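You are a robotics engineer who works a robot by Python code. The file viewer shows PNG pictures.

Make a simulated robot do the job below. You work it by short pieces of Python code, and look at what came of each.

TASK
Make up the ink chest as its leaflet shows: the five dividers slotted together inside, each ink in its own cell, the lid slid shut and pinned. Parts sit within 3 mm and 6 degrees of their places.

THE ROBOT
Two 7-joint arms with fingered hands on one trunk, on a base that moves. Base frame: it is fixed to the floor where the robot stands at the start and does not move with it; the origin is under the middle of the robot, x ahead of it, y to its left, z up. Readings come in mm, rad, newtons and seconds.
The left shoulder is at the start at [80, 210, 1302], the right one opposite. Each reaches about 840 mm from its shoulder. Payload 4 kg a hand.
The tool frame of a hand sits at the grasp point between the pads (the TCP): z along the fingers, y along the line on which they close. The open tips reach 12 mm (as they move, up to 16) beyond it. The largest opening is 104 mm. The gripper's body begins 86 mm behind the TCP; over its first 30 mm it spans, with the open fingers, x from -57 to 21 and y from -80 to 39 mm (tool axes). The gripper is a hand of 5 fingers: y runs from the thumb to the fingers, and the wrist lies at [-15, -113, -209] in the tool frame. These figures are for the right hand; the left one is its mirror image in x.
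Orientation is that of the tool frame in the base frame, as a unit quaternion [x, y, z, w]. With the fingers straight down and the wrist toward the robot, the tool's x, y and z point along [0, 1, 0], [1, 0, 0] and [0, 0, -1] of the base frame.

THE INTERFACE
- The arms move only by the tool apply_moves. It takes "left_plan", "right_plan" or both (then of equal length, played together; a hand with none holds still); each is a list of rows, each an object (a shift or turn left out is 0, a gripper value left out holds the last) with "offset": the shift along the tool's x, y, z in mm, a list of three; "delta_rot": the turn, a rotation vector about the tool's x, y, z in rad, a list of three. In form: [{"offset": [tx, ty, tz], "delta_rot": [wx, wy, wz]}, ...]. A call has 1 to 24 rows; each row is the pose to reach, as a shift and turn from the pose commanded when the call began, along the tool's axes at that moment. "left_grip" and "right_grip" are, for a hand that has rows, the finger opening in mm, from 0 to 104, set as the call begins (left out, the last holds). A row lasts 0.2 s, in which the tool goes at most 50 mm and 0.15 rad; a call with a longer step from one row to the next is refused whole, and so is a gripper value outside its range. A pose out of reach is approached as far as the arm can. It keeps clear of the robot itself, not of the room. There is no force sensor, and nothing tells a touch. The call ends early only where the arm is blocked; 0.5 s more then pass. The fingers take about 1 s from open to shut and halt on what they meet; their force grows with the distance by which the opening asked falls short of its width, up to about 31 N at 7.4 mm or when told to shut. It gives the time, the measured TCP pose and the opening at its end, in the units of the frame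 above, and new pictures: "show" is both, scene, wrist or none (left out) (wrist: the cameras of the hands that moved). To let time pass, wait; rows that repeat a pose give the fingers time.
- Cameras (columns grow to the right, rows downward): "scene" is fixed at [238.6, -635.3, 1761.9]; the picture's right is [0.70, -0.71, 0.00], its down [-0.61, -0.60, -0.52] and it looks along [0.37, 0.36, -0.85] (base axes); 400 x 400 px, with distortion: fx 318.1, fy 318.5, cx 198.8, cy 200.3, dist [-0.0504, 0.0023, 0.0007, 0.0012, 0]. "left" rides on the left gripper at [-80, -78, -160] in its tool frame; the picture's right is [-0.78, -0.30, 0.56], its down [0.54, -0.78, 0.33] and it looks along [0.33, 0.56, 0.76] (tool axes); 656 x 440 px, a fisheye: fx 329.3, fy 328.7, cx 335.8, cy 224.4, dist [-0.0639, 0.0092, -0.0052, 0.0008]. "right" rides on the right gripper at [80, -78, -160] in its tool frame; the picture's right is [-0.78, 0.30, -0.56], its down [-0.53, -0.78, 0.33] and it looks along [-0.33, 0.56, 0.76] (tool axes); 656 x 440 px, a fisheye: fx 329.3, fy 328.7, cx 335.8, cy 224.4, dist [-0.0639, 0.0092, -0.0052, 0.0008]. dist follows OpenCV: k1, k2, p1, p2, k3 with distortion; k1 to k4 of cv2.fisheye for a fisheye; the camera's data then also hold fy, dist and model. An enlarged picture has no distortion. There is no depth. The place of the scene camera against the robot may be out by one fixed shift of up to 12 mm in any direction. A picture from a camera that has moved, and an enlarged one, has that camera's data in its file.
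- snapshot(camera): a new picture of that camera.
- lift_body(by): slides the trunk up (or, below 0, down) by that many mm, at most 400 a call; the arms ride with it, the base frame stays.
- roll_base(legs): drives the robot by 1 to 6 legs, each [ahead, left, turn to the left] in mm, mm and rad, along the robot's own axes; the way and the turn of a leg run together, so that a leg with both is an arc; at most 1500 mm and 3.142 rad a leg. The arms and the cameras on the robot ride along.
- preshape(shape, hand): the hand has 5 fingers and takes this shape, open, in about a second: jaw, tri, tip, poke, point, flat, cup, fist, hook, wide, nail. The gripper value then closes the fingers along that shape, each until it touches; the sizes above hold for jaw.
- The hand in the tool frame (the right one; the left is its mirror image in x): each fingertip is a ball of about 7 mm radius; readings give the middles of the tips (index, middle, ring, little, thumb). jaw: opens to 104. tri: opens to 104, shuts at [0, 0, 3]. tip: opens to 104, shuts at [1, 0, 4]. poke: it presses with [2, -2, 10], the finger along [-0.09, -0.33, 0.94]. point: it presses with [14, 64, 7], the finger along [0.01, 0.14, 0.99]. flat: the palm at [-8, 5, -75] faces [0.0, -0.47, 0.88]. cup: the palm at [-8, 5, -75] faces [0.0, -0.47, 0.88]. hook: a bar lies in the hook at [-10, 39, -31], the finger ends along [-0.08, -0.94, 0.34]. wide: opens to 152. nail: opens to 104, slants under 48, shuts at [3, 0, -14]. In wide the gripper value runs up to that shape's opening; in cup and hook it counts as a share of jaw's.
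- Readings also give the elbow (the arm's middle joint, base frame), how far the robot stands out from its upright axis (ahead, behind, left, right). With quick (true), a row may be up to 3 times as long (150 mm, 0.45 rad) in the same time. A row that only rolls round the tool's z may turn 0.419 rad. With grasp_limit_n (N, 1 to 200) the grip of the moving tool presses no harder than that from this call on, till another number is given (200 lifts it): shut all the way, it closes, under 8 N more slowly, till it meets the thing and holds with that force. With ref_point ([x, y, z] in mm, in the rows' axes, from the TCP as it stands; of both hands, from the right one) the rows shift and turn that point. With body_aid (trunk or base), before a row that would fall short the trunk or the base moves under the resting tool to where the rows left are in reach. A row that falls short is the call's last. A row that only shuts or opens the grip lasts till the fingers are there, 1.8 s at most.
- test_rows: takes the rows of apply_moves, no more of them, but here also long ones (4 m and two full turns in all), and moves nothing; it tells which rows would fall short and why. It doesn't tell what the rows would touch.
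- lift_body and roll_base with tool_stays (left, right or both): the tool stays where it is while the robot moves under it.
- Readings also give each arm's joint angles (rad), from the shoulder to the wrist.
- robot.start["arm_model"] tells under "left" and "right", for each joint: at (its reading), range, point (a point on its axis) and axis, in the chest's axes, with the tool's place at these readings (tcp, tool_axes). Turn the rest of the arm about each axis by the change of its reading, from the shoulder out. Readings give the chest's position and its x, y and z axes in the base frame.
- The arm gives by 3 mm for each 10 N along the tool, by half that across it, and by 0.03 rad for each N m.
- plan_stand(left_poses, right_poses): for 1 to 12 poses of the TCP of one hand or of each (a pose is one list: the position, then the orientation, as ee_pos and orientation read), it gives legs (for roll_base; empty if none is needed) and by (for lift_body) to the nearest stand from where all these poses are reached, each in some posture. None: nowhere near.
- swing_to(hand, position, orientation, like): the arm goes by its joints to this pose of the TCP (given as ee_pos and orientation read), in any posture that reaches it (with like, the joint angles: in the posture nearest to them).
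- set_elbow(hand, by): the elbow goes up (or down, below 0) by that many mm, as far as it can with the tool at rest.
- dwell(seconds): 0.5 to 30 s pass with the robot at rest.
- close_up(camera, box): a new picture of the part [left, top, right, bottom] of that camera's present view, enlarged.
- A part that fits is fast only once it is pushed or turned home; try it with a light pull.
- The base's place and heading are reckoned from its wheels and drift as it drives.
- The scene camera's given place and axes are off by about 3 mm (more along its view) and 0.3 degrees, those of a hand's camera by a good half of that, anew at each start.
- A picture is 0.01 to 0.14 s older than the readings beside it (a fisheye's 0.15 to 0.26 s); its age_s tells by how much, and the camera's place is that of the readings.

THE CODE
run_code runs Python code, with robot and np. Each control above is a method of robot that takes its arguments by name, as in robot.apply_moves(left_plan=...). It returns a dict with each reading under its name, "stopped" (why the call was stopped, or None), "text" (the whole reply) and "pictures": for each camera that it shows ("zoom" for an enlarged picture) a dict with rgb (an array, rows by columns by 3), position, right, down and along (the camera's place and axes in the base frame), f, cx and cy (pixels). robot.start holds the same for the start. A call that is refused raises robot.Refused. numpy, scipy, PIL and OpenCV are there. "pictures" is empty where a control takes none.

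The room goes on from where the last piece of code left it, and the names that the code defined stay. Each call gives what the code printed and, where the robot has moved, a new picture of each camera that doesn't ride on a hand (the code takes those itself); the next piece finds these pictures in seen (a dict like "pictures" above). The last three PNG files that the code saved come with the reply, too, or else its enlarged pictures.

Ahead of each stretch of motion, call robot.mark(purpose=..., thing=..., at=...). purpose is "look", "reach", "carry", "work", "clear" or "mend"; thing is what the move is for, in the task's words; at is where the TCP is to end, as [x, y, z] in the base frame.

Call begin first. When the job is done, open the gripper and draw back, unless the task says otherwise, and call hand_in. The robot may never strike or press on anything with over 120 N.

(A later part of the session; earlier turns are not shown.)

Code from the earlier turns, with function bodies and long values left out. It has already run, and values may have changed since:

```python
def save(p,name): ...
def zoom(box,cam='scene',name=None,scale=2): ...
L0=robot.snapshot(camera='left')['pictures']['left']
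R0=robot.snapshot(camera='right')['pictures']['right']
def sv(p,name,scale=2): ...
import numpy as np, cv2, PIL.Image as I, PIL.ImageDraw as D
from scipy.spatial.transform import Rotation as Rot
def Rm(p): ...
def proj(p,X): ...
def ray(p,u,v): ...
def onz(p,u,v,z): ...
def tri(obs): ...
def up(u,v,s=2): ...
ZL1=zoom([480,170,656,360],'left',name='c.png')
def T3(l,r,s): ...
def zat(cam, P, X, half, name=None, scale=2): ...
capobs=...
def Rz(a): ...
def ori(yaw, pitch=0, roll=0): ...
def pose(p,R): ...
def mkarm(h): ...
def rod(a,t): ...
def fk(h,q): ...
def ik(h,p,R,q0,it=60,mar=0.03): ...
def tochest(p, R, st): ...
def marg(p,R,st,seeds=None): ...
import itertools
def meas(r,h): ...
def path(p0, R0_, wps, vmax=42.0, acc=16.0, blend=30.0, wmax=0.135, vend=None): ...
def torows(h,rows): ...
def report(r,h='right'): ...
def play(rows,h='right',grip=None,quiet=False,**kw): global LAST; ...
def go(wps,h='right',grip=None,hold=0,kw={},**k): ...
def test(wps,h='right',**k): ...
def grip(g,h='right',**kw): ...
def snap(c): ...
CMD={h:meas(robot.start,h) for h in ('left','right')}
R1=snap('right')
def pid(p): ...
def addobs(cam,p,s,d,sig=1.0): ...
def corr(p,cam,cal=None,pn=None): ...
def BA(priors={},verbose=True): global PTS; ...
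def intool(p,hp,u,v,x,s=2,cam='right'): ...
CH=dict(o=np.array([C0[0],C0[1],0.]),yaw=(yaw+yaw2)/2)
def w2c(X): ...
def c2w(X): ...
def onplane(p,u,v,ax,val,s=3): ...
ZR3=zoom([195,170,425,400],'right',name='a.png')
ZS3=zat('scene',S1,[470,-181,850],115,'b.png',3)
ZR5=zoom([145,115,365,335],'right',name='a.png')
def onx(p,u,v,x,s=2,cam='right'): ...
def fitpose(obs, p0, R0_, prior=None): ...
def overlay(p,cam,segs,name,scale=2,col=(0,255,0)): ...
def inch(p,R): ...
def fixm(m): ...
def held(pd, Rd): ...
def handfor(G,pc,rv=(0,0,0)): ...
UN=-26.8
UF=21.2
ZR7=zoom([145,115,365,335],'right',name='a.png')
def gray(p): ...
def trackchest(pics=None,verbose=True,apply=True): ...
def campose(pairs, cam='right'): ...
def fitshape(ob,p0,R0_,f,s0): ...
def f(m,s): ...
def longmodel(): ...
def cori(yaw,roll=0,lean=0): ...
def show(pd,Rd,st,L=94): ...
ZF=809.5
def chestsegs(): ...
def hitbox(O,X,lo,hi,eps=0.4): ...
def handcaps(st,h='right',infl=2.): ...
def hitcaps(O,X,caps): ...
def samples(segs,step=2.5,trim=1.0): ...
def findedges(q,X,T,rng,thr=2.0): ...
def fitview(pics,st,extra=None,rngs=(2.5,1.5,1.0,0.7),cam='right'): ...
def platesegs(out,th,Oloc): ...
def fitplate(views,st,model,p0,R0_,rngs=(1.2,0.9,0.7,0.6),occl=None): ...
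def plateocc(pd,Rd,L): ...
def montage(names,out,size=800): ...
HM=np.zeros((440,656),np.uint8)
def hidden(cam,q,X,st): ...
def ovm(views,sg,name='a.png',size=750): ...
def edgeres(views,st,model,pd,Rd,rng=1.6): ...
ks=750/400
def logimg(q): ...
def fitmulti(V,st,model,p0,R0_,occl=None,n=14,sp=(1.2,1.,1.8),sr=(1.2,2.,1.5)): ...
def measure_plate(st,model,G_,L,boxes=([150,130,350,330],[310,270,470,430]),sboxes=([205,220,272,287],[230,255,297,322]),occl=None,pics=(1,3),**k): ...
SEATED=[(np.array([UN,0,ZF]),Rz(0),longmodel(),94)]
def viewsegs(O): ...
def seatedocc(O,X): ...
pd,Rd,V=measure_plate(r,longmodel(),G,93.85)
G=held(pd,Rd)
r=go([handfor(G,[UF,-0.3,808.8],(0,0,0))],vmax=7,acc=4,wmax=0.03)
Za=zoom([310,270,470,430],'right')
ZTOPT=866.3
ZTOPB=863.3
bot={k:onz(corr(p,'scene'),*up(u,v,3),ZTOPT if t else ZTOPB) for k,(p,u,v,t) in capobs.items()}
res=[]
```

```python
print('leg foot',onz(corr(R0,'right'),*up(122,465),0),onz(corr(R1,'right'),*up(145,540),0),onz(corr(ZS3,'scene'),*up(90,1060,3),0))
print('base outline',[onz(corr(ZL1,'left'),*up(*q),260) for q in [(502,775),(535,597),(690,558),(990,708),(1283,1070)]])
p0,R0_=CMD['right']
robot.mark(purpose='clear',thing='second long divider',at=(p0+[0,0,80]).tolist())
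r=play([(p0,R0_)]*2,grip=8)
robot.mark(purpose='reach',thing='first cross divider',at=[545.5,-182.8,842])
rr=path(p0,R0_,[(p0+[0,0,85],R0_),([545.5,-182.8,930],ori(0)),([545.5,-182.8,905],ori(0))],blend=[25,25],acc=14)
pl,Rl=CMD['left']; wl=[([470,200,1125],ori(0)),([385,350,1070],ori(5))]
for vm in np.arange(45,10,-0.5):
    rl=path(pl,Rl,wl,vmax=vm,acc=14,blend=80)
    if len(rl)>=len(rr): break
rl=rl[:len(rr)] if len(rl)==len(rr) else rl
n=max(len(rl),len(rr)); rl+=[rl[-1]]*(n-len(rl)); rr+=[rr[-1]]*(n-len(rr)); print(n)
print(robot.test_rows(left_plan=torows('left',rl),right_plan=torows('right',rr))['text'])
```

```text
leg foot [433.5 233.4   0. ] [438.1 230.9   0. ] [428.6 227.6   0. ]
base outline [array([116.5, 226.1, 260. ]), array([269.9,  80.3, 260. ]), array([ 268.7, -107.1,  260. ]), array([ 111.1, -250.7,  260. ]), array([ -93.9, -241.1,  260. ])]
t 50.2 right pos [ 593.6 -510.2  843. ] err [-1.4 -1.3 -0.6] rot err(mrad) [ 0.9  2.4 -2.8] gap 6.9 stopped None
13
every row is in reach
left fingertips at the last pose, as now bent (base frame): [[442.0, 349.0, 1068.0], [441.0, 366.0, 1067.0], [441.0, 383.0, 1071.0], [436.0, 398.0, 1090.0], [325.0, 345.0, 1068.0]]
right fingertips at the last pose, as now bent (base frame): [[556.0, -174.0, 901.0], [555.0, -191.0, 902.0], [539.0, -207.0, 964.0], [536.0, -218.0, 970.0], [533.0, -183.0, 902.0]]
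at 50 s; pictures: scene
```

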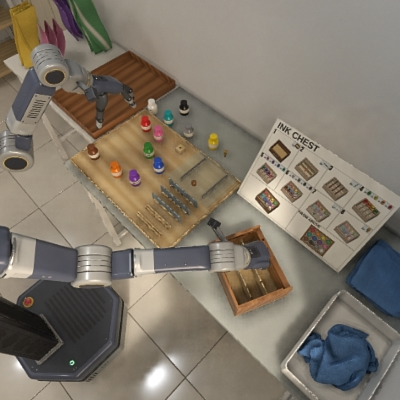

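```python
res=[]
for (x,y),hd,z in itertools.product([(120,60),(150,40),(150,10),(180,10),(180,-20),(210,-30)],(15,25,35),(1260,1300)):
    st_=(x,y,hd,z); sh=np.array([x,y,0])+Rz(hd).apply([77,-209,0]); ms={}
    for nm,p,yaw in [('b1hi',[545,-182,930],0),('g',c2w([-50,72,930]),-70),('r',c2w([-50,-72,930]),20),('k',c2w([45,-72,870]),-25),('x',c2w([-3,-48,845]),-115),('x2',c2w([45,-24,868]),-115),('or',bot['orange']+[0,0,70],20),('pu',bot['purple']+[0,0,70],10)]:
        ms[nm]=marg(p,ori(yaw),st_)[0]
    for k in ('black','white'):
        d=bot[k]-sh; ms[k]=marg(bot[k],ori(np.degrees(np.arctan2(d[1],d[0]))),st_)[0]
    res.append((round(float(min(ms.values())),2),st_,round(float(np.hypot(415-x,212-y))),{k:round(float(v),2) for k,v in ms.items()}))
res.sort(key=lambda r:-r[0])
for r_ in res[:10]: print(r_)
```

```text
(0.18, (120, 60, 25, 1260), 332, {'b1hi': 0.31, 'g': 0.66, 'r': 0.18, 'k': 0.56, 'x': 0.95, 'x2': 0.79, 'or': 0.27, 'pu': 0.24, 'black': 0.18, 'white': 0.64})
(0.16, (150, 40, 25, 1300), 316, {'b1hi': 0.3, 'g': 0.69, 'r': 0.16, 'k': 0.61, 'x': 1.01, 'x2': 0.9, 'or': 0.33, 'pu': 0.27, 'black': 0.28, 'white': 0.63})
(0.14, (150, 10, 35, 1300), 333, {'b1hi': 0.25, 'g': 0.67, 'r': 0.14, 'k': 0.44, 'x': 0.92, 'x2': 0.94, 'or': 0.3, 'pu': 0.23, 'black': 0.53, 'white': 0.78})
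(0.1, (150, 40, 35, 1300), 316, {'b1hi': 0.3, 'g': 0.72, 'r': 0.1, 'k': 0.31, 'x': 0.81, 'x2': 0.82, 'or': 0.24, 'pu': 0.2, 'black': 0.62, 'white': 0.88})
(0.08, (150, 10, 25, 1300), 333, {'b1hi': 0.27, 'g': 0.64, 'r': 0.09, 'k': 0.71, 'x': 0.97, 'x2': 0.91, 'or': 0.4, 'pu': 0.31, 'black': 0.08, 'white': 0.49})
(0.07, (120, 60, 35, 1260), 332, {'b1hi': 0.3, 'g': 0.66, 'r': 0.07, 'k': 0.28, 'x': 0.76, 'x2': 0.75, 'or': 0.16, 'pu': 0.15, 'black': 0.56, 'white': 0.89})
(0.06, (150, 40, 25, 1260), 316, {'b1hi': 0.2, 'g': 0.59, 'r': 0.06, 'k': 0.61, 'x': 0.94, 'x2': 0.91, 'or': 0.24, 'pu': 0.18, 'black': 0.46, 'white': 0.75})
(0.04, (180, 10, 25, 1300), 310, {'b1hi': 0.21, 'g': 0.58, 'r': 0.04, 'k': 0.68, 'x': 0.96, 'x2': 0.92, 'or': 0.35, 'pu': 0.26, 'black': 0.46, 'white': 0.69})
(0.03, (120, 60, 35, 1300), 332, {'b1hi': 0.39, 'g': 0.79, 'r': 0.03, 'k': 0.23, 'x': 0.71, 'x2': 0.63, 'or': 0.26, 'pu': 0.25, 'black': 0.41, 'white': 0.78})
(0.03, (150, 40, 35, 1260), 316, {'b1hi': 0.2, 'g': 0.6, 'r': 0.03, 'k': 0.35, 'x': 0.84, 'x2': 0.85, 'or': 0.14, 'pu': 0.09, 'black': 0.74, 'white': 0.98})
at 50 s; pictures: none, as the robot has not moved
```

```python
r=robot.apply_moves(left_plan=torows('left',rl),right_plan=torows('right',rr),right_grip=12.)
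CMD['left']=rl[-1]; CMD['right']=rr[-1]; report(r,'right'); report(r,'left'); stA=r
trackchest()
SEATED.append((np.array([UF,0,ZF]),Rz(0),longmodel(),94))
Zb=zoom([205,225,300,320]); overlay(Zb,'scene',[c2w(m+[u,0,ZF]) for m in longmodel() for u in (UN,UF)],'a.png',2)
ZA1=zoom([195,170,425,400],'right',name='b.png'); ZA2=zoom([230,10,450,230],'right'); RA=snap('right')
ZAs=zoom([150,165,217,232],name='c.png',scale=3)
print(r['robot x, y, heading'],r['stands out'],r['left_elbow'])
```

```text
t 53.8 right pos [ 545.3 -183.1  905.9] err [-0.2 -0.3  0.9] rot err(mrad) [-2.8 -2.8 -2.8] gap 10.3 stopped None
t 53.8 left pos [ 384.6  350.  1070.9] err [-0.4  0.   0.9] rot err(mrad) [-1.4 -1.5  1.8] gap 103.7 stopped None
chest [564.55, -522.55, -24.78] moved [ 0. -0.] 0.0 n 12 rms 0.09
[2.2, 0.7, -0.006] [598.0, 270.0, 414.0, 277.0] [273.0, 126.9, 1085.6]
at 54 s; pictures: scene, a.png, b.png, c.png
```

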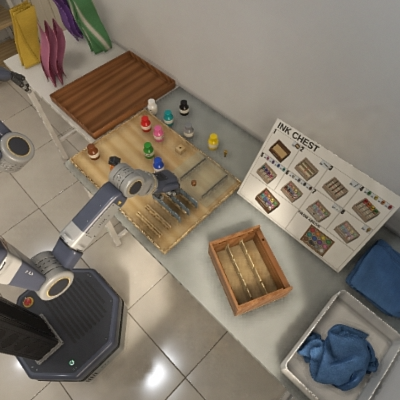

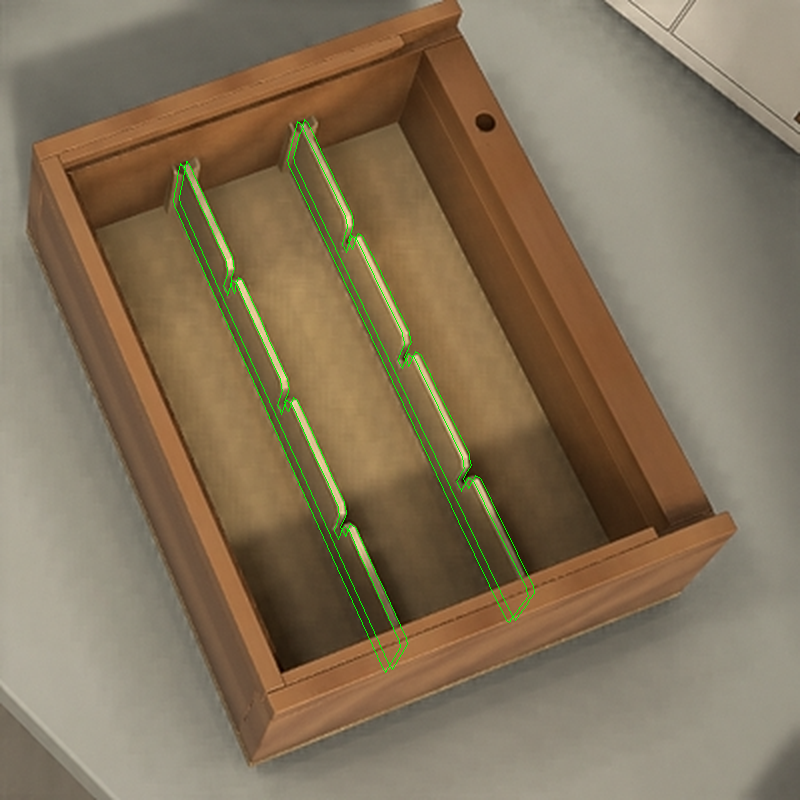

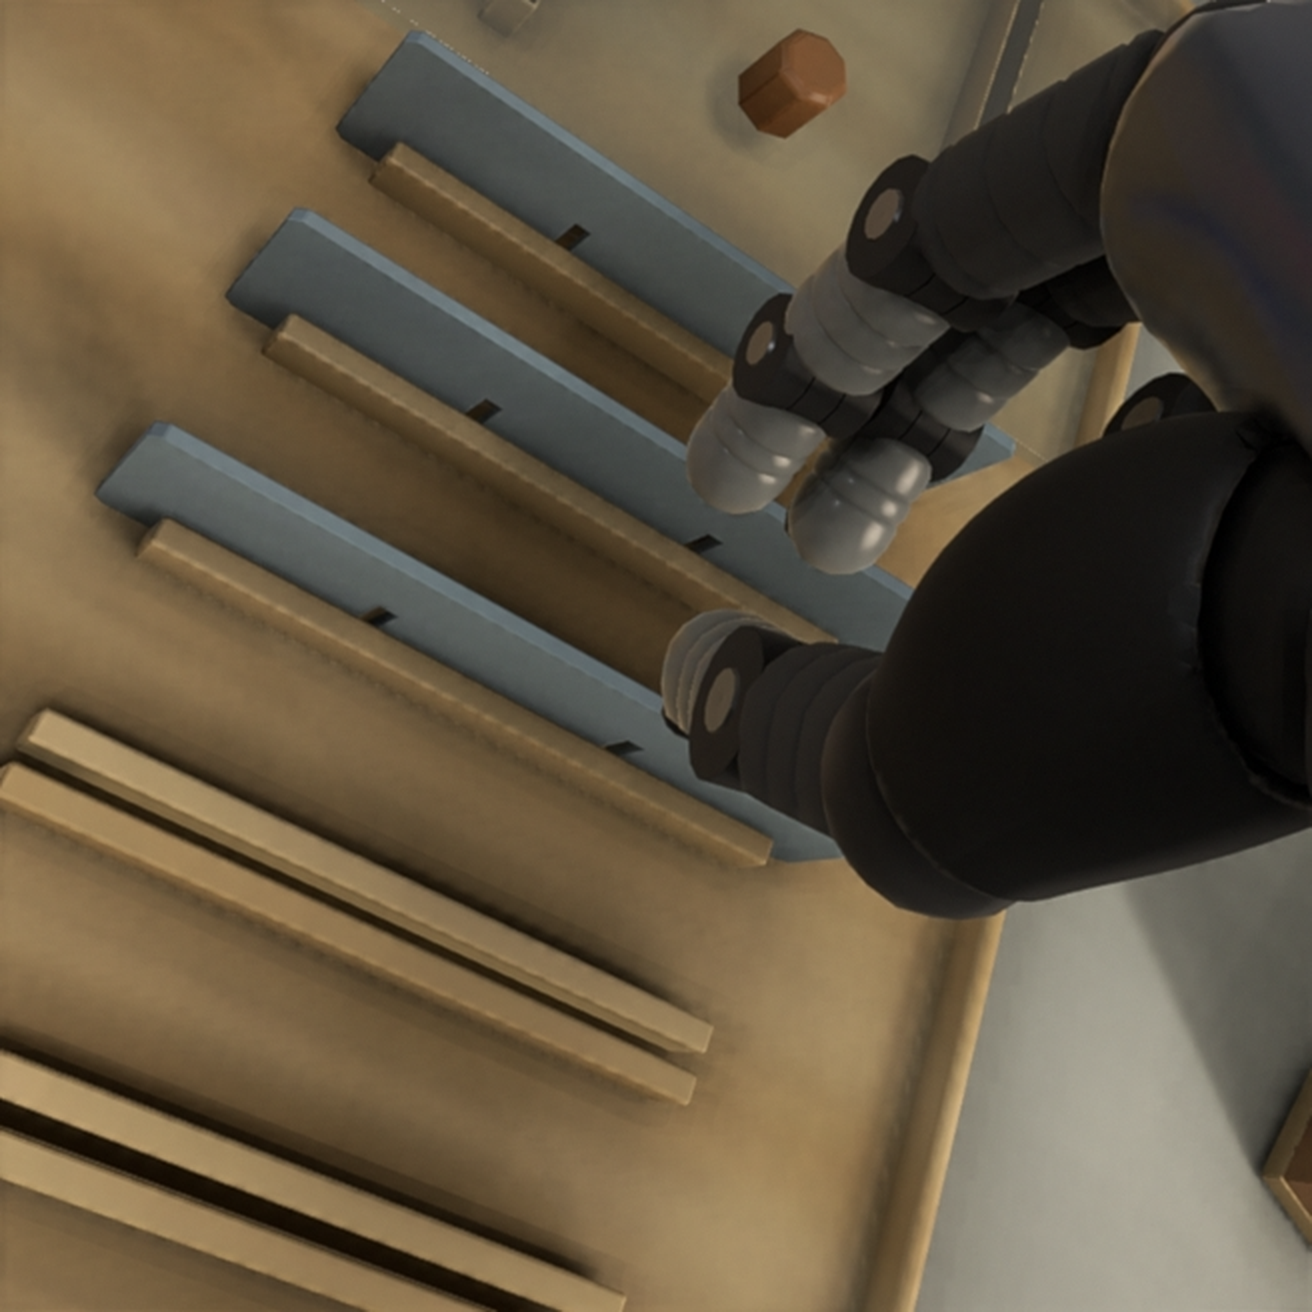

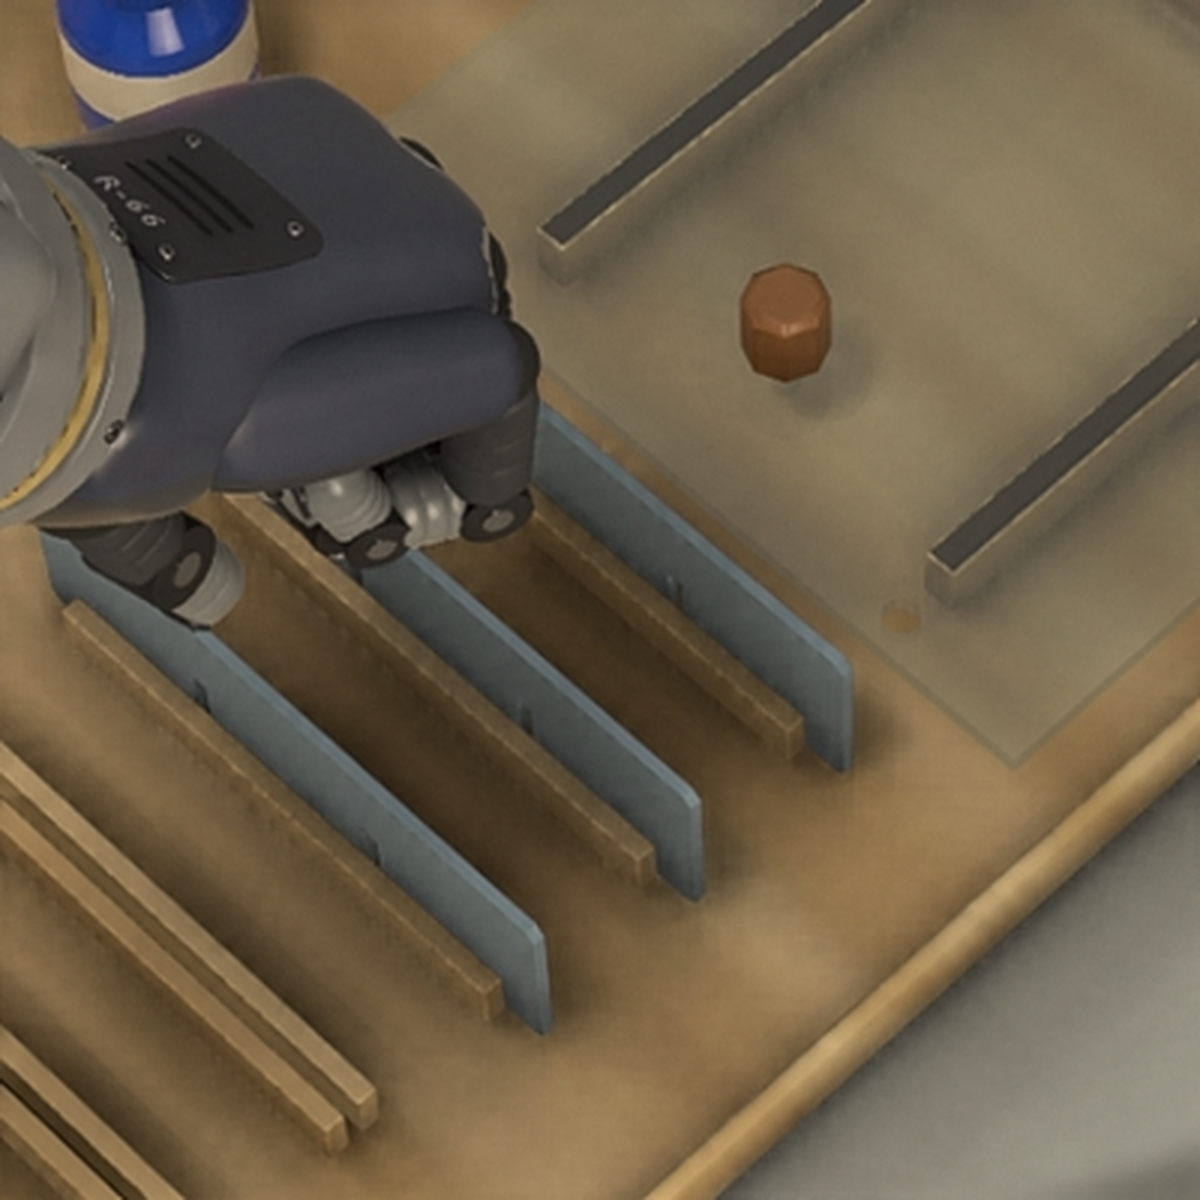

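```python
r=robot.roll_base(legs=[[143,0,0.471]],tool_stays='right'); print(r['text']); stB=r
ZB1r=zoom([195,170,425,400],'right',name='b.png'); ZB2r=zoom([230,10,450,230],'right'); RB=snap('right')
```

```text
time: 58.2
left_ee_pos: [326.7, 517.4, 1070.7]
left_orientation: [0.488, 0.873, 0.0, 0.0]
left_finger_gap: 103.7
left_shape: jaw
left_fingertips: [[-6.8, 58.6, 3.1], [11.3, 58.7, 3.8], [28.0, 60.4, -0.4], [43.0, 56.5, -18.9], [-0.1, -59.4, 2.1]]
left_joint angles: [-0.325, 0.792, 1.196, 2.196, -0.29, -2.014, -1.031]
left_elbow: [325.7, 263.9, 1084.8]
right_ee_pos: [544.4, -187.9, 905.9]
right_orientation: [0.71, 0.704, -0.002, 0.002]
right_finger_gap: 10.3
right_shape: tri
right_fingertips: [[9.1, 13.5, 4.1], [-8.3, 13.3, 3.8], [-24.6, -7.6, -56.4], [-35.8, -8.3, -61.7], [0.0, -12.7, 3.1]]
right_joint angles: [0.356, -0.494, 0.463, 2.194, 0.389, -1.117, -0.288]
right_elbow: [147.5, -130.1, 1045.3]
trunk travel left (down, up): [-677.0, 163.0]
robot x, y, heading: [140.9, 31.7, 0.463]
stands out: [459.0, 270.0, 414.0, 443.0]
chest position: [140.4, 32.5, 1301.9]
chest axes: [[0.8945, 0.447, -0.0012], [-0.447, 0.8945, 0.0001], [0.0011, 0.0005, 1.0]]
at 58 s; pictures: scene, b.png
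```

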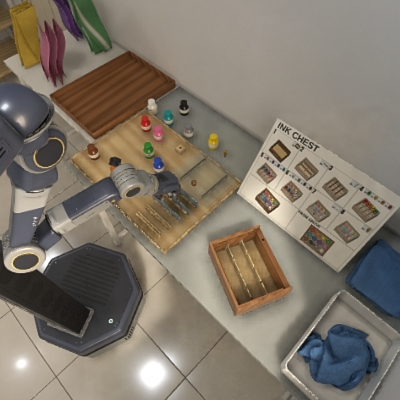

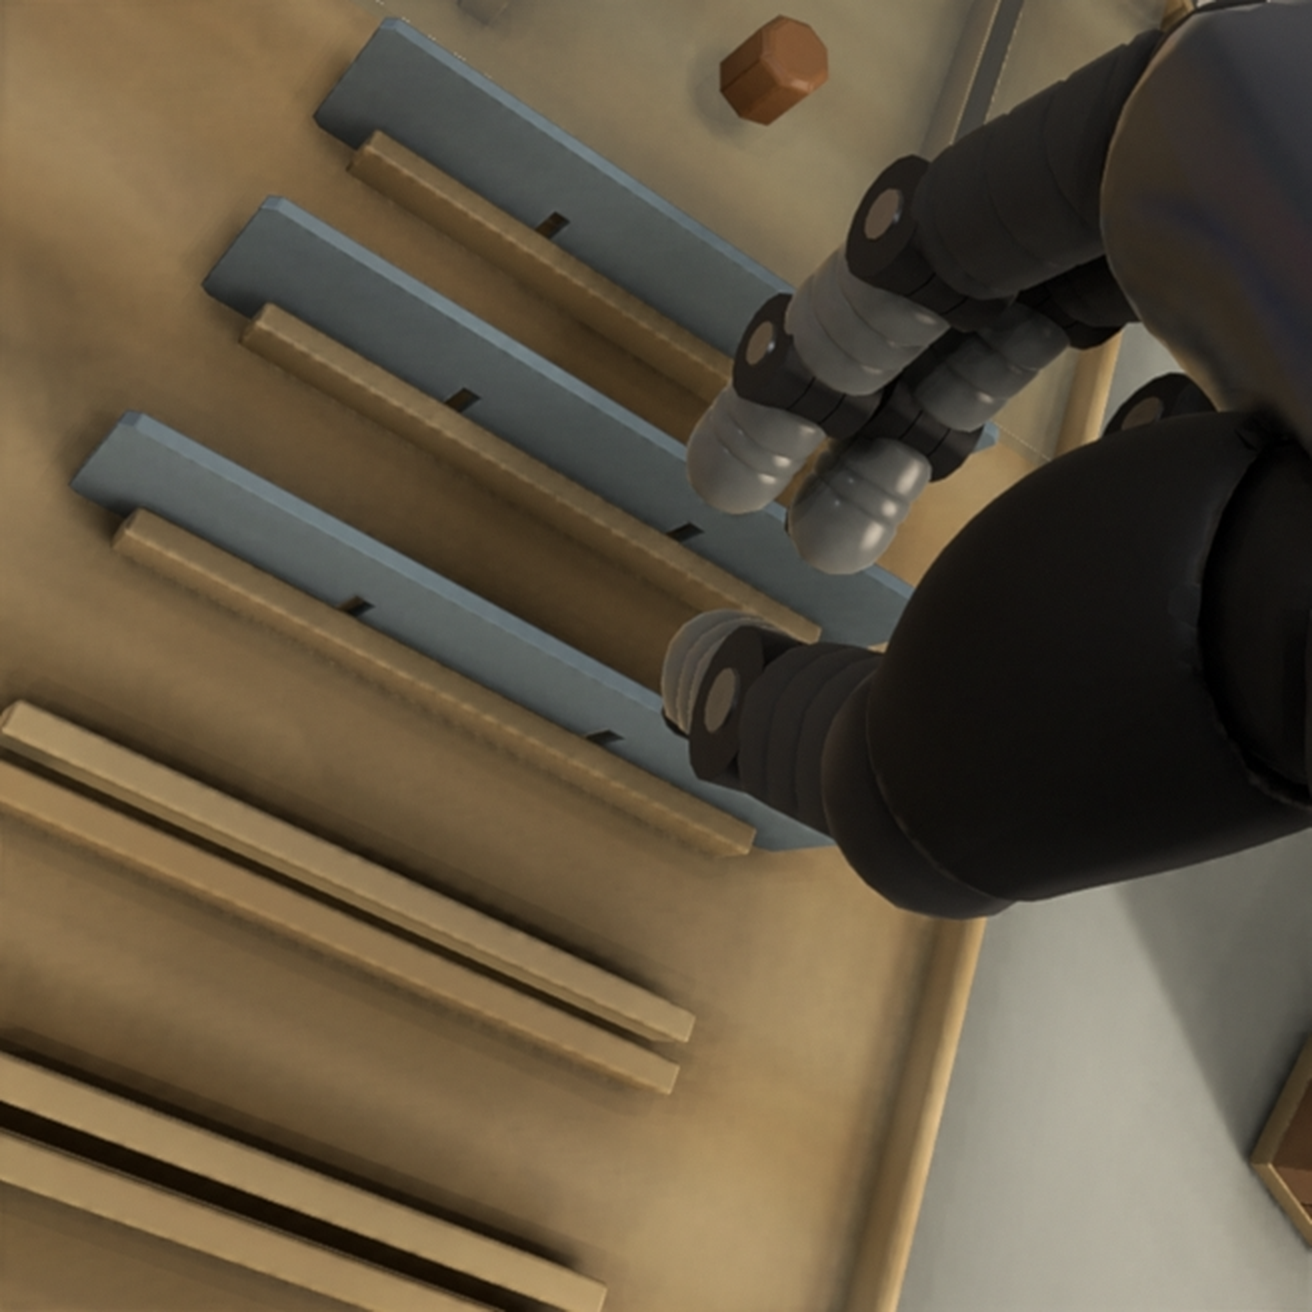

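```python
print(snap('scene')['position'])
for nm,uv in [('endtop',(147,432)),('topstart',(163,437)),('botL',(95,493)),('slot1 tl',(383,609)),('slot1 tr',(398,617)),('slot2 tl',(629,742)),('slot2 tr',(643,749)),('botR',(778,861))]: print(nm,onx(ZA1,*uv,544.2)-[0,-182.8,805.5])
def crossmodel():
    o=[(69.6,2),(69.6,38),(67.4,40),(-67.4,40),(-69.6,38),(-69.6,2),(-67.6,0)]
    for c in (-24,24): o+=[(c-4.7,0),(c-1.8,4),(c-1.8,20),(c+1.8,20),(c+1.8,4),(c+4.7,0)]
    o+=[(67.6,0),(69.6,2)]
    return [np.array([(t,a,h) for a,h in o]) for t in (-1.3,1.3)]
# features matched between the two views (before / after the base moved)
def matchviews(Pa,Pb,pts):
    g1=cv2.cvtColor(Pa['rgb'],cv2.COLOR_RGB2GRAY); g2=cv2.cvtColor(Pb['rgb'],cv2.COLOR_RGB2GRAY); qa=corr(Pa,'right'); qb=corr(Pb,'right')
    X=np.array([onz(qa,*up(u,v),z) for u,v,z in pts]); a=proj(qa,X).astype(np.float32); b=proj(qb,X).astype(np.float32)
    b2,ok,_=cv2.calcOpticalFlowPyrLK(g1,g2,a,b.copy(),winSize=(25,25),maxLevel=1,flags=cv2.OPTFLOW_USE_INITIAL_FLOW)
    Y=np.array([onz(qb,*uv,x[2]) for uv,x in zip(b2,X)]); return X,Y
X,Y=matchviews(ZA1,ZB1r,[(163,425,845.5),(303,210,845.5),(419,32,845.5),(383,612,825),(630,745,825),(485,407,825),(573,235,825),(815,65,842),(712,1035,817),(765,850,817),(1270,1175,818),(45,715,817)])
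print(np.c_[X,(Y-X)[:,:2]])
sv(ZA2,'a.png',1)
```

```text
[ 238.6 -635.3 1761.9]
endtop [544.2  70.7  40.3]
topstart [544.2  68.6  41.6]
botL [544.2  70.4   3.7]
slot1 tl [544.2  25.6  20.7]
slot1 tr [544.2  22.9  20.7]
slot2 tl [544.2 -22.1  20.2]
slot2 tr [544.2 -24.8  20.4]
botR [544.2 -68.3  -0.7]
[[ 546.2 -113.4  845.5   -0.1   -2.6]
 [ 586.  -113.6  845.5    0.2   -2.6]
 [ 625.8 -113.7  845.5    0.4   -2.6]
 [ 544.1 -157.7  825.    -0.1   -2.9]
 [ 544.  -205.5  825.     0.    -3.1]
 [ 583.3 -157.4  825.     0.3   -2.9]
 [ 622.2 -157.4  825.     0.5   -2.9]
 [ 677.2 -181.9  842.     1.1   -2.7]
 [ 510.3 -242.2  817.    -0.1   -3.3]
 [ 541.4 -240.9  817.     0.1   -3.2]
 [ 530.6 -375.5  818.     0.3   -4.6]
 [ 511.2 -122.9  817.    -0.3   -2.5]]
at 58 s; pictures: a.png
```

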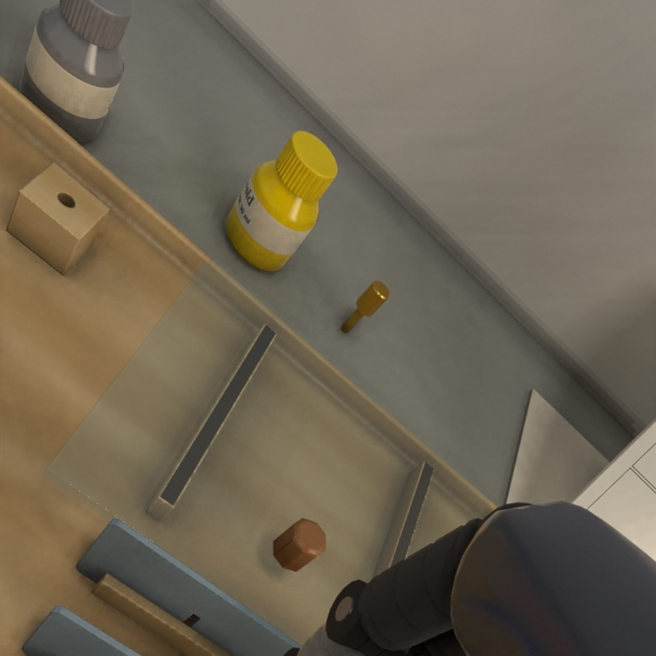

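```python
ODO=dict(c=np.array([545,-183,0.]),t=np.array([0,2.8,0.]),th=0.)
def r2t(p): return Rz(ODO['th']).apply(np.asarray(p,float)-ODO['c'])+ODO['c']+ODO['t']
def meas(r,h):
    p=np.array(r[h+'_ee_pos'],float); R=Rot.from_quat(r[h+'_orientation'])
    return (r2t(p),Rz(ODO['th'])*R) if r['time']>55 else (p,R)
OLDV={pid(p) for p in (R0,R1,ZR3,ZR5,ZR7,ZA1,L0)}
_corr=corr
def corr(p,cam,cal=None,pn=None):
    q=_corr(p,cam,cal,pn)
    if cam!='scene' and pid(p) not in OLDV:
        R=Rz(ODO['th']); q['position']=r2t(q['position'])
        for k_ in ('right','down','along'): q[k_]=R.apply(q[k_])
    return q
CMD['right']=meas(stB,'right'); CMD['left']=meas(stB,'left')
def crossmodel():
    o=[(69.6,2),(69.6,38),(67.4,40),(-67.4,40),(-69.6,38),(-69.6,2),(-67.6,0)]
    for c in (-24,24): o+=[(c-4.5,0),(c-1.6,4),(c-1.6,20),(c+1.6,20),(c+1.6,4),(c+4.5,0)]
    o+=[(67.6,0),(69.6,2)]
    return [np.array([(t,a,h) for a,h in o]) for t in (-1.3,1.3)]
UC=(UN+UF)/2
def pickcross(x):
    r=go([([x,-182.4,866],ori(0)),([x,-182.4,843.5],ori(0))],vmax=22,acc=10,blend=5,grip=12)
    r=play([CMD['right']],'right',0,grasp_limit_n=18); print(r['right_fingertips'])
    return held(np.array([x,-182.4,805.5]),Rz(0))
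def carrycross(G,v):
    e=handfor(G,[UC,v,858],(0,0,-68)); p0,R0_=CMD['right']
    robot.mark(purpose='carry',thing='cross divider',at=handfor(G,[UC,v,809.5],(0,0,-90))[0].tolist())
    w=[(p0+[0,0,100],R0_),(e[0]+[0,0,55],e[1]),e]; print(test(w,blend=[45,18]))
    return go(w,blend=[45,18],acc=12,vend=4)
G=pickcross(545.5)
st=carrycross(G,-48); print(st['right_fingertips'],st['right_joint angles'],st['right_elbow'])
Rr=snap('right'); sv(Rr,'b.png',1.5)
pd,Rd,V=measure_plate(st,crossmodel(),G,69.6,boxes=([170,140,370,340],[300,260,470,430]),sp=(2,2,2),sr=(1.5,3,2),n=20)
```

```text
t 59.6 right pos [ 545.  -181.3  843. ] err [-0.5  1.1 -0.5] rot err(mrad) [ 4.2 -4.2  2.8] gap 10.3 stopped None
t 60.5 right pos [ 544.9 -181.3  843. ] err [-0.6  1.1 -0.5] rot err(mrad) [ 4.2 -4.2  2.8] gap 0.0 stopped None
[[8.3, 6.5, 3.9], [-8.9, 6.2, 3.7], [-25.5, -6.0, -57.6], [-36.2, -8.4, -64.0], [0.1, -7.1, 2.8]]
every row is in reach
right fingertips at the last pose, as now bent (base frame): [[550.0, -574.0, 890.0], [534.0, -573.0, 890.0], [518.0, -559.0, 953.0], [507.0, -558.0, 959.0], [543.0, -561.0, 893.0]]
t 65.3 right pos [ 542.5 -565.1  896. ] err [ 0.6 -0.1  0. ] rot err(mrad) [ 4.  -0.1  8.5] gap 0.0 stopped None
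[[8.3, 6.5, 3.9], [-10.5, 5.2, 3.8], [-25.5, -4.0, -66.0], [-37.3, -5.8, -71.6], [0.1, -7.1, 2.8]] [0.871, 0.599, 0.904, 1.326, -0.679, -1.103, 0.365] [455.0, -167.2, 1048.4]
chest [564.51, -522.54, -24.77] moved [-0. -0.] 0.01 n 11 rms 0.08
view [-2.3  1.2 -0.   0.4  0.6  1.2] n 377 med 0.06
  score [126.  26.   0.  71.] [ -2.4 -45.8 861. ] [-69.4   4.8   0.1]
  score [120.  17.   0.  68.] [ -2.4 -45.9 860.9] [-69.5   4.9  -0.1]
  score [117.  17.   0.  57.] [ -2.5 -45.7 861.4] [-69.3   4.7   0.3]
  score [119.  14.   0.  38.] [ -1.8 -46.7 858.8] [-68.3   5.1   1.6]
part [ -2.4 -45.8 861. ] yaw,lean,roll [-69.4   4.8   0.1]
corners [array([ 62.7, -21.4, 861.2]), array([ 63.8, -24.6, 901. ]), array([-67.6, -70.3, 860.9]), array([-66.5, -73.5, 900.8])]
hand [ -2.2 -47.9 896. ] cmd [ -2.8 -48.  896. ] in hand [-0.9 -0.4 35. ] yaw,lean,roll [-1.9  4.6  0.1]
tips [array([ 5.6,  8.1, 31.6]), array([  4.9, -10.7,  31.7]), array([-7.8, -0.5, 31.6])]
at 65 s; pictures: scene, b.png, a.png
```

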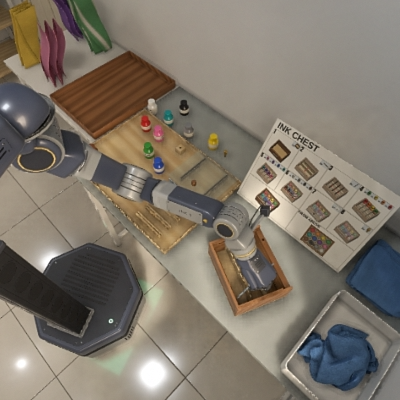

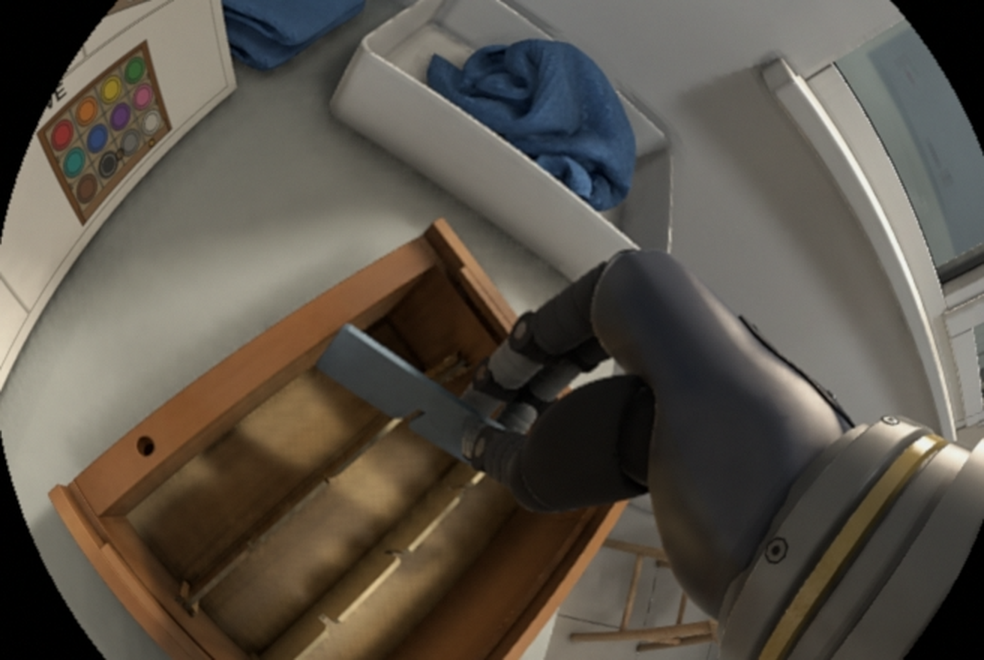

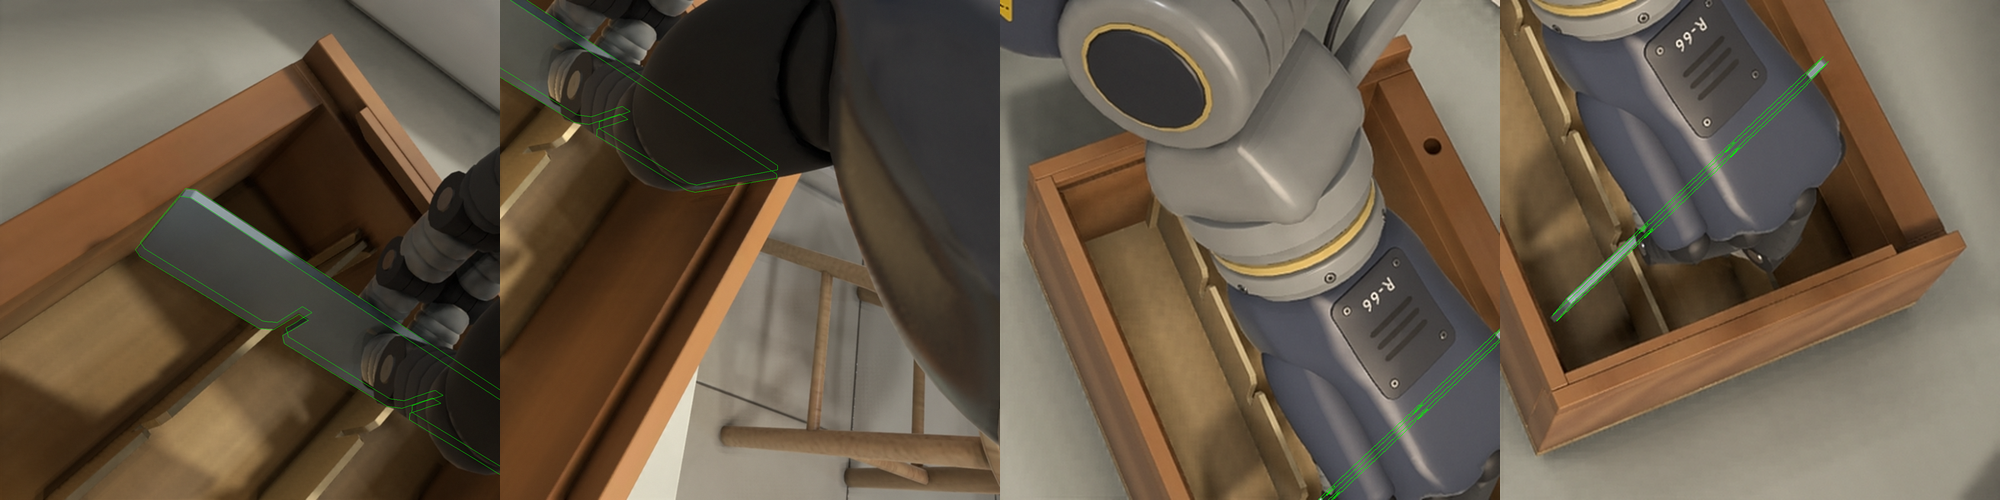

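```python
def hf(G,pc,yaw,lean=0,roll=0):
    R=Rz(CH['yaw']+yaw)*Rot.from_euler('y',lean,degrees=True)*Rot.from_euler('x',roll,degrees=True); return c2w(pc)+R.apply(G[0]),R*G[1]
BX=([200,160,370,330],[120,230,400,440])
def mcross(st,G,sb=([225,250,292,317],[205,220,272,287]),**k):
    pd,Rd,V=measure_plate(st,crossmodel(),G,69.6,boxes=BX,sboxes=sb,**k)
    ovm([V[0],V[2]],[pd+Rd.apply(m) for m in crossmodel()],'a.png',750); return pd,Rd,V
G=held(pd,Rd)
st=go([hf(G,[UC,-48,857],-78,1),hf(G,[UC,-48,853.5],-90,1)],vmax=10,acc=6,wmax=0.08,blend=0.5)
pd,Rd,V=mcross(st,G)
```

```text
t 67.0 right pos [ 542.4 -564.1  886.9] err [ 1.3  0.  -1.6] rot err(mrad) [5.6 4.  0.3] gap 0.0 stopped None
chest [564.52, -522.59, -24.81] moved [ 0. -0.] -0.04 n 8 rms 1.42
view [-4.1 12.6 -1.5  2.   1.6  0.8] n 597 med 0.08
  score [113. 116.  28.   2.] [ -2.9 -46.8 853.4] [-89.1   1.   -1.5]
  score [114. 116.  18.   0.] [ -2.9 -46.1 854.9] [-89.5   0.8  -2. ]
  score [102. 104.  28.   2.] [ -3.  -46.8 853.3] [-89.1   1.   -1.5]
  score [100. 103.  30.   1.] [ -2.9 -46.9 853.3] [-89.1   1.1  -1.5]
part [ -2.9 -46.8 853.4] yaw,lean,roll [-89.1   1.   -1.5]
corners [array([ 66.7, -45.7, 851.6]), array([ 67.8, -46.4, 891.5]), array([-72.4, -47.9, 855.3]), array([-71.4, -48.6, 895.3])]
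hand [ -2.7 -47.  886.9] cmd [ -3.8 -47.5 888.5] in hand [-0.5 -0.7 33.5] yaw,lean,roll [-0.6  4.7 -1. ]
tips [array([ 5.4,  7.8, 30.9]), array([ 5.9, -9.5, 30.7]), array([-7.3, -0.6, 30.1])]
at 67 s; pictures: scene, a.png
```

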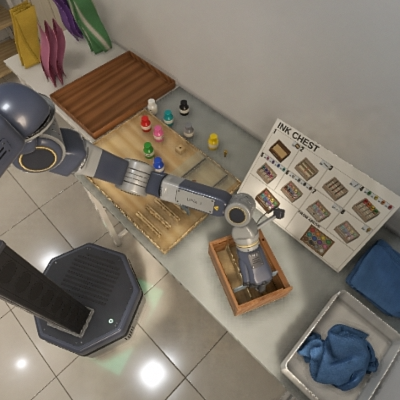

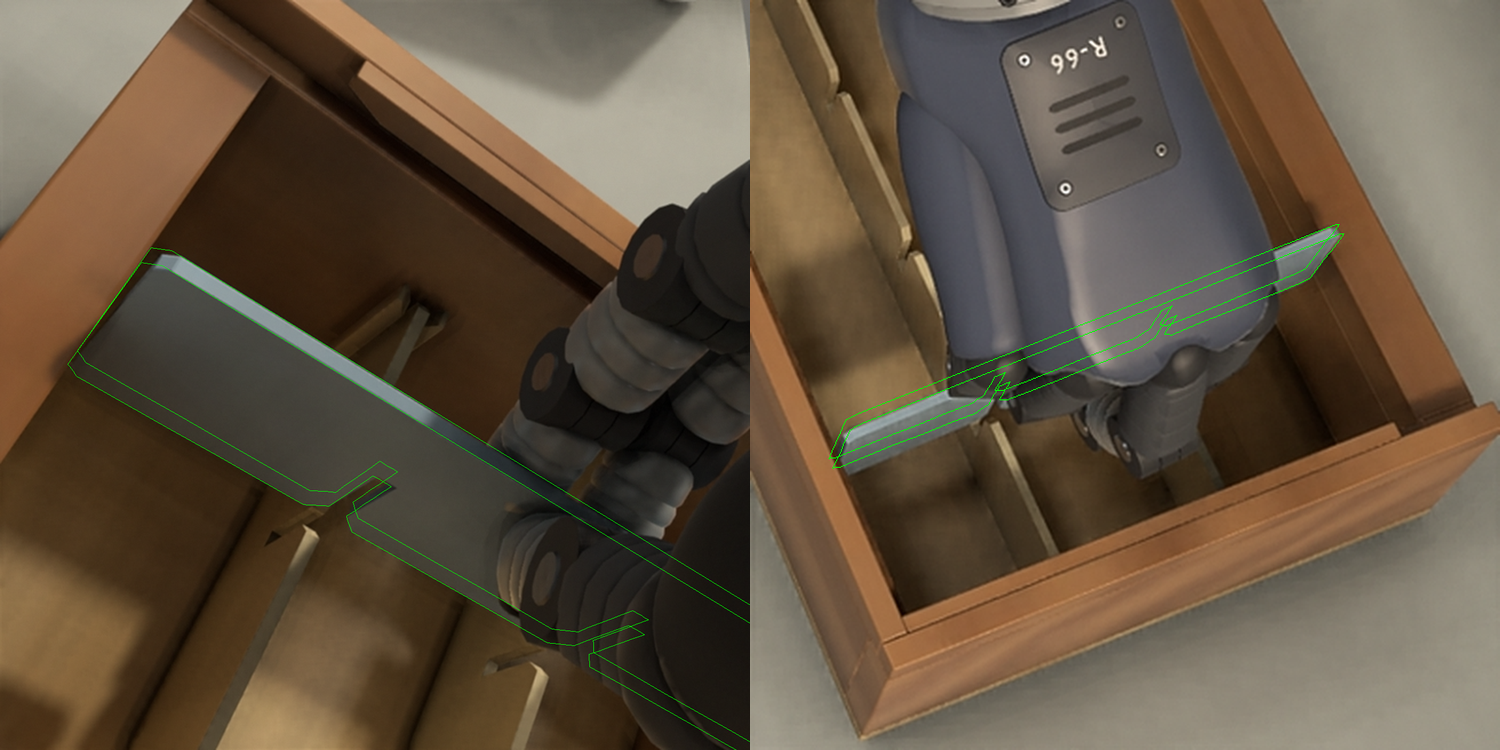

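```python
ob=[('right',V[0][1],k,m,*uv) for m,uv in [((-1.3,69.6,38),(154,266)),((-1.3,67.4,40),(174,271)),((1.3,67.4,40),(180,256)),((-1.3,68.6,1),(73,370)),((-1.3,22.4,20),(396,488))]]
ob+=[('scene',V[2][1],ks,m,uv[0]-750,uv[1]) for m,uv in [((0,67.4,40),(1332,231)),((0,-67.4,40),(850,437)),((1.3,-68.6,1),(848,474)),((1.3,68.6,1),(1317,272))]]
pd,Rd=fitpose(ob,pd,Rd); show(pd,Rd,st,69.6)
_hc=handcaps
def handcaps(st,h='right',infl=2.): return _hc(st,h,infl)
def hidden(cam,q,X,st):
    if st is None: return np.zeros(len(X),bool)
    caps=handcaps(st)
    if cam!='right': return hitcaps(q['position'],X,[(a,b,r-3) for a,b,r in caps])
    raw=dict(q); raw.update({k:R1[k] for k in ('f','fy','cx','cy','dist','model')}); uv=np.round(proj(raw,X)).astype(int)
    return (HM[np.clip(uv[:,1],0,439),np.clip(uv[:,0],0,655)]>0)|hitcaps(q['position'],X,caps[:8])
pd,Rd=fitplate(V,st,crossmodel(),pd,Rd,rngs=(1,.8,.6)); show(pd,Rd,st,69.6); print(SCORE)
ovm([V[0],V[2]],[pd+Rd.apply(m) for m in crossmodel()]+[(c2w(m+[u,0,ZF]),(0,255,255)) for m in longmodel() for u in (UN,UF)],'a.png',800)
```

```text
Traceback (most recent call last):
  File "code64", line 4, in <module>
    pd,Rd=fitpose(ob,pd,Rd); show(pd,Rd,st,69.6)
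          ~~~~~~~^^^^^^^^^^
TypeError: unsupported operand type(s) for /: 'float' and 'str'
at 67 s; pictures: none, as the robot has not moved
```

```python
KR=750/656; KS=750/400
ob=[('right',V[0][1],KR,m,*uv) for m,uv in [((-1.3,69.6,38),(154,266)),((-1.3,67.4,40),(174,271)),((1.3,67.4,40),(180,256)),((-1.3,68.6,1),(73,370)),((-1.3,22.4,20),(396,488))]]
ob+=[('scene',V[2][1],KS,m,uv[0]-750,uv[1]) for m,uv in [((0,67.4,40),(1332,231)),((0,-67.4,40),(850,437)),((1.3,-68.6,1),(848,474)),((1.3,68.6,1),(1317,272))]]
pd,Rd=fitpose(ob,pd,Rd); show(pd,Rd,st,69.6)
def hidden(cam,q,X,st):
    if st is None: return np.zeros(len(X),bool)
    caps=handcaps(st)
    if cam!='right': return hitcaps(q['position'],X,[(a,b,r-3) for a,b,r in caps])
    raw=dict(q); raw.update({k:R1[k] for k in ('f','fy','cx','cy','dist','model')}); uv=np.round(proj(raw,X)).astype(int)
    return (HM[np.clip(uv[:,1],0,439),np.clip(uv[:,0],0,655)]>0)|hitcaps(q['position'],X,caps[:8])
pd,Rd=fitplate(V,st,crossmodel(),pd,Rd,rngs=(1,.8,.6)); show(pd,Rd,st,69.6); print(SCORE)
ovm([V[0],V[2]],[pd+Rd.apply(m) for m in crossmodel()]+[(c2w(m+[u,0,ZF]),(0,255,255)) for m in longmodel() for u in (UN,UF)],'a.png',800)
```

```text
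res [0.  0.2 0.6 1.  1.  0.6 0.6 2.7 2.1]
part [ -1.8 -47.7 850.5] yaw,lean,roll [-88.2   0.6   2.2]
corners [array([ 67.7, -45.6, 853.1]), array([ 66.2, -46.1, 893.1]), array([-71.3, -49.9, 847.9]), array([-72.8, -50.4, 887.9])]
hand [ -2.7 -47.  886.9] cmd [ -3.8 -47.5 888.5] in hand [-1.2  0.6 36.4] yaw,lean,roll [0.3 4.3 2.7]
tips [array([ 4.8,  8.8, 33.2]), array([ 5. , -8.5, 34.1]), array([-8.1,  0.5, 33. ])]
part [ -3.1 -47.7 851.4] yaw,lean,roll [-88.3   1.2   0.2]
corners [array([ 66.5, -45.7, 851.6]), array([ 66.4, -46.5, 891.6]), array([-72.6, -49.8, 851.2]), array([-72.7, -50.6, 891.2])]
hand [ -2.7 -47.  886.9] cmd [ -3.8 -47.5 888.5] in hand [-1.5  0.6 35.5] yaw,lean,roll [0.2 4.8 0.7]
tips [array([ 4.5,  8.9, 32.6]), array([ 4.7, -8.4, 33. ]), array([-8.3,  0.6, 32.1])]
[112.16027766809323, 112.12939804655286, 69.32795026560443, 3.3662918379984075]
at 67 s; pictures: a.png
```

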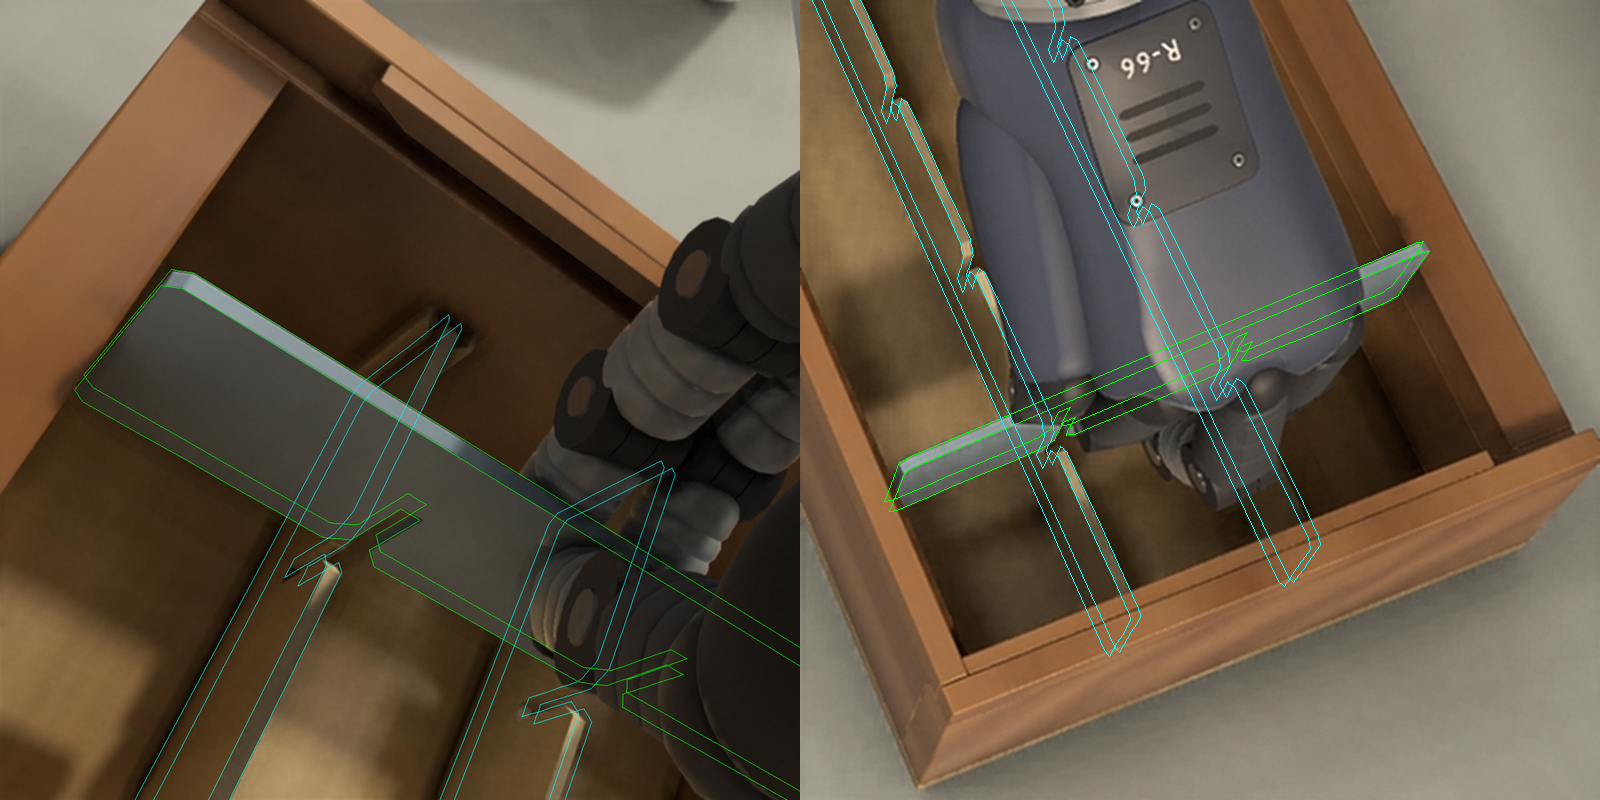

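```python
G=held(pd,Rd)
st=go([hf(G,[UC,-48,851],-90,0),hf(G,[UC,-48,834],-90,0)],vmax=5,acc=3,wmax=0.03,blend=0.5)
pd,Rd,V=mcross(st,G)
```

```text
t 68.5 right pos [ 542.  -563.1  869.7] err [ 0.3  0.7 -1.4] rot err(mrad) [1.3 4.7 7. ] gap 0.0 stopped None
chest [564.52, -522.6, -24.81] moved [ 0. -0.] -0.0 n 8 rms 1.96
view [ 6.4 -0.3  6.   0.9 -1.4  0.5] n 495 med 0.10
  score [98. 94. 59.  0.] [ -2.7 -47.2 835. ] [-89.5  -0.2  -0.4]
  score [99. 95. 55.  0.] [ -2.7 -47.2 835. ] [-89.5  -0.2  -0.3]
  score [97. 94. 55.  0.] [ -2.7 -47.2 835. ] [-89.5  -0.2  -0.3]
  score [96. 93. 55.  0.] [ -2.7 -47.2 835. ] [-89.5  -0.2  -0.4]
part [ -2.7 -47.2 835. ] yaw,lean,roll [-89.5  -0.2  -0.4]
corners [array([ 66.9, -46.6, 834.5]), array([ 67.2, -46.5, 874.5]), array([-72.3, -47.9, 835.5]), array([-72. , -47.7, 875.5])]
hand [ -3.4 -46.2 869.7] cmd [ -3.4 -47.  871.1] in hand [-0.9 -1.  34.7] yaw,lean,roll [0.4 4.9 0.3]
tips [array([ 4.5,  7.3, 31.3]), array([ 5.3, -9.9, 32.1]), array([-7.8, -0.9, 31.3])]
at 69 s; pictures: scene, a.png
```

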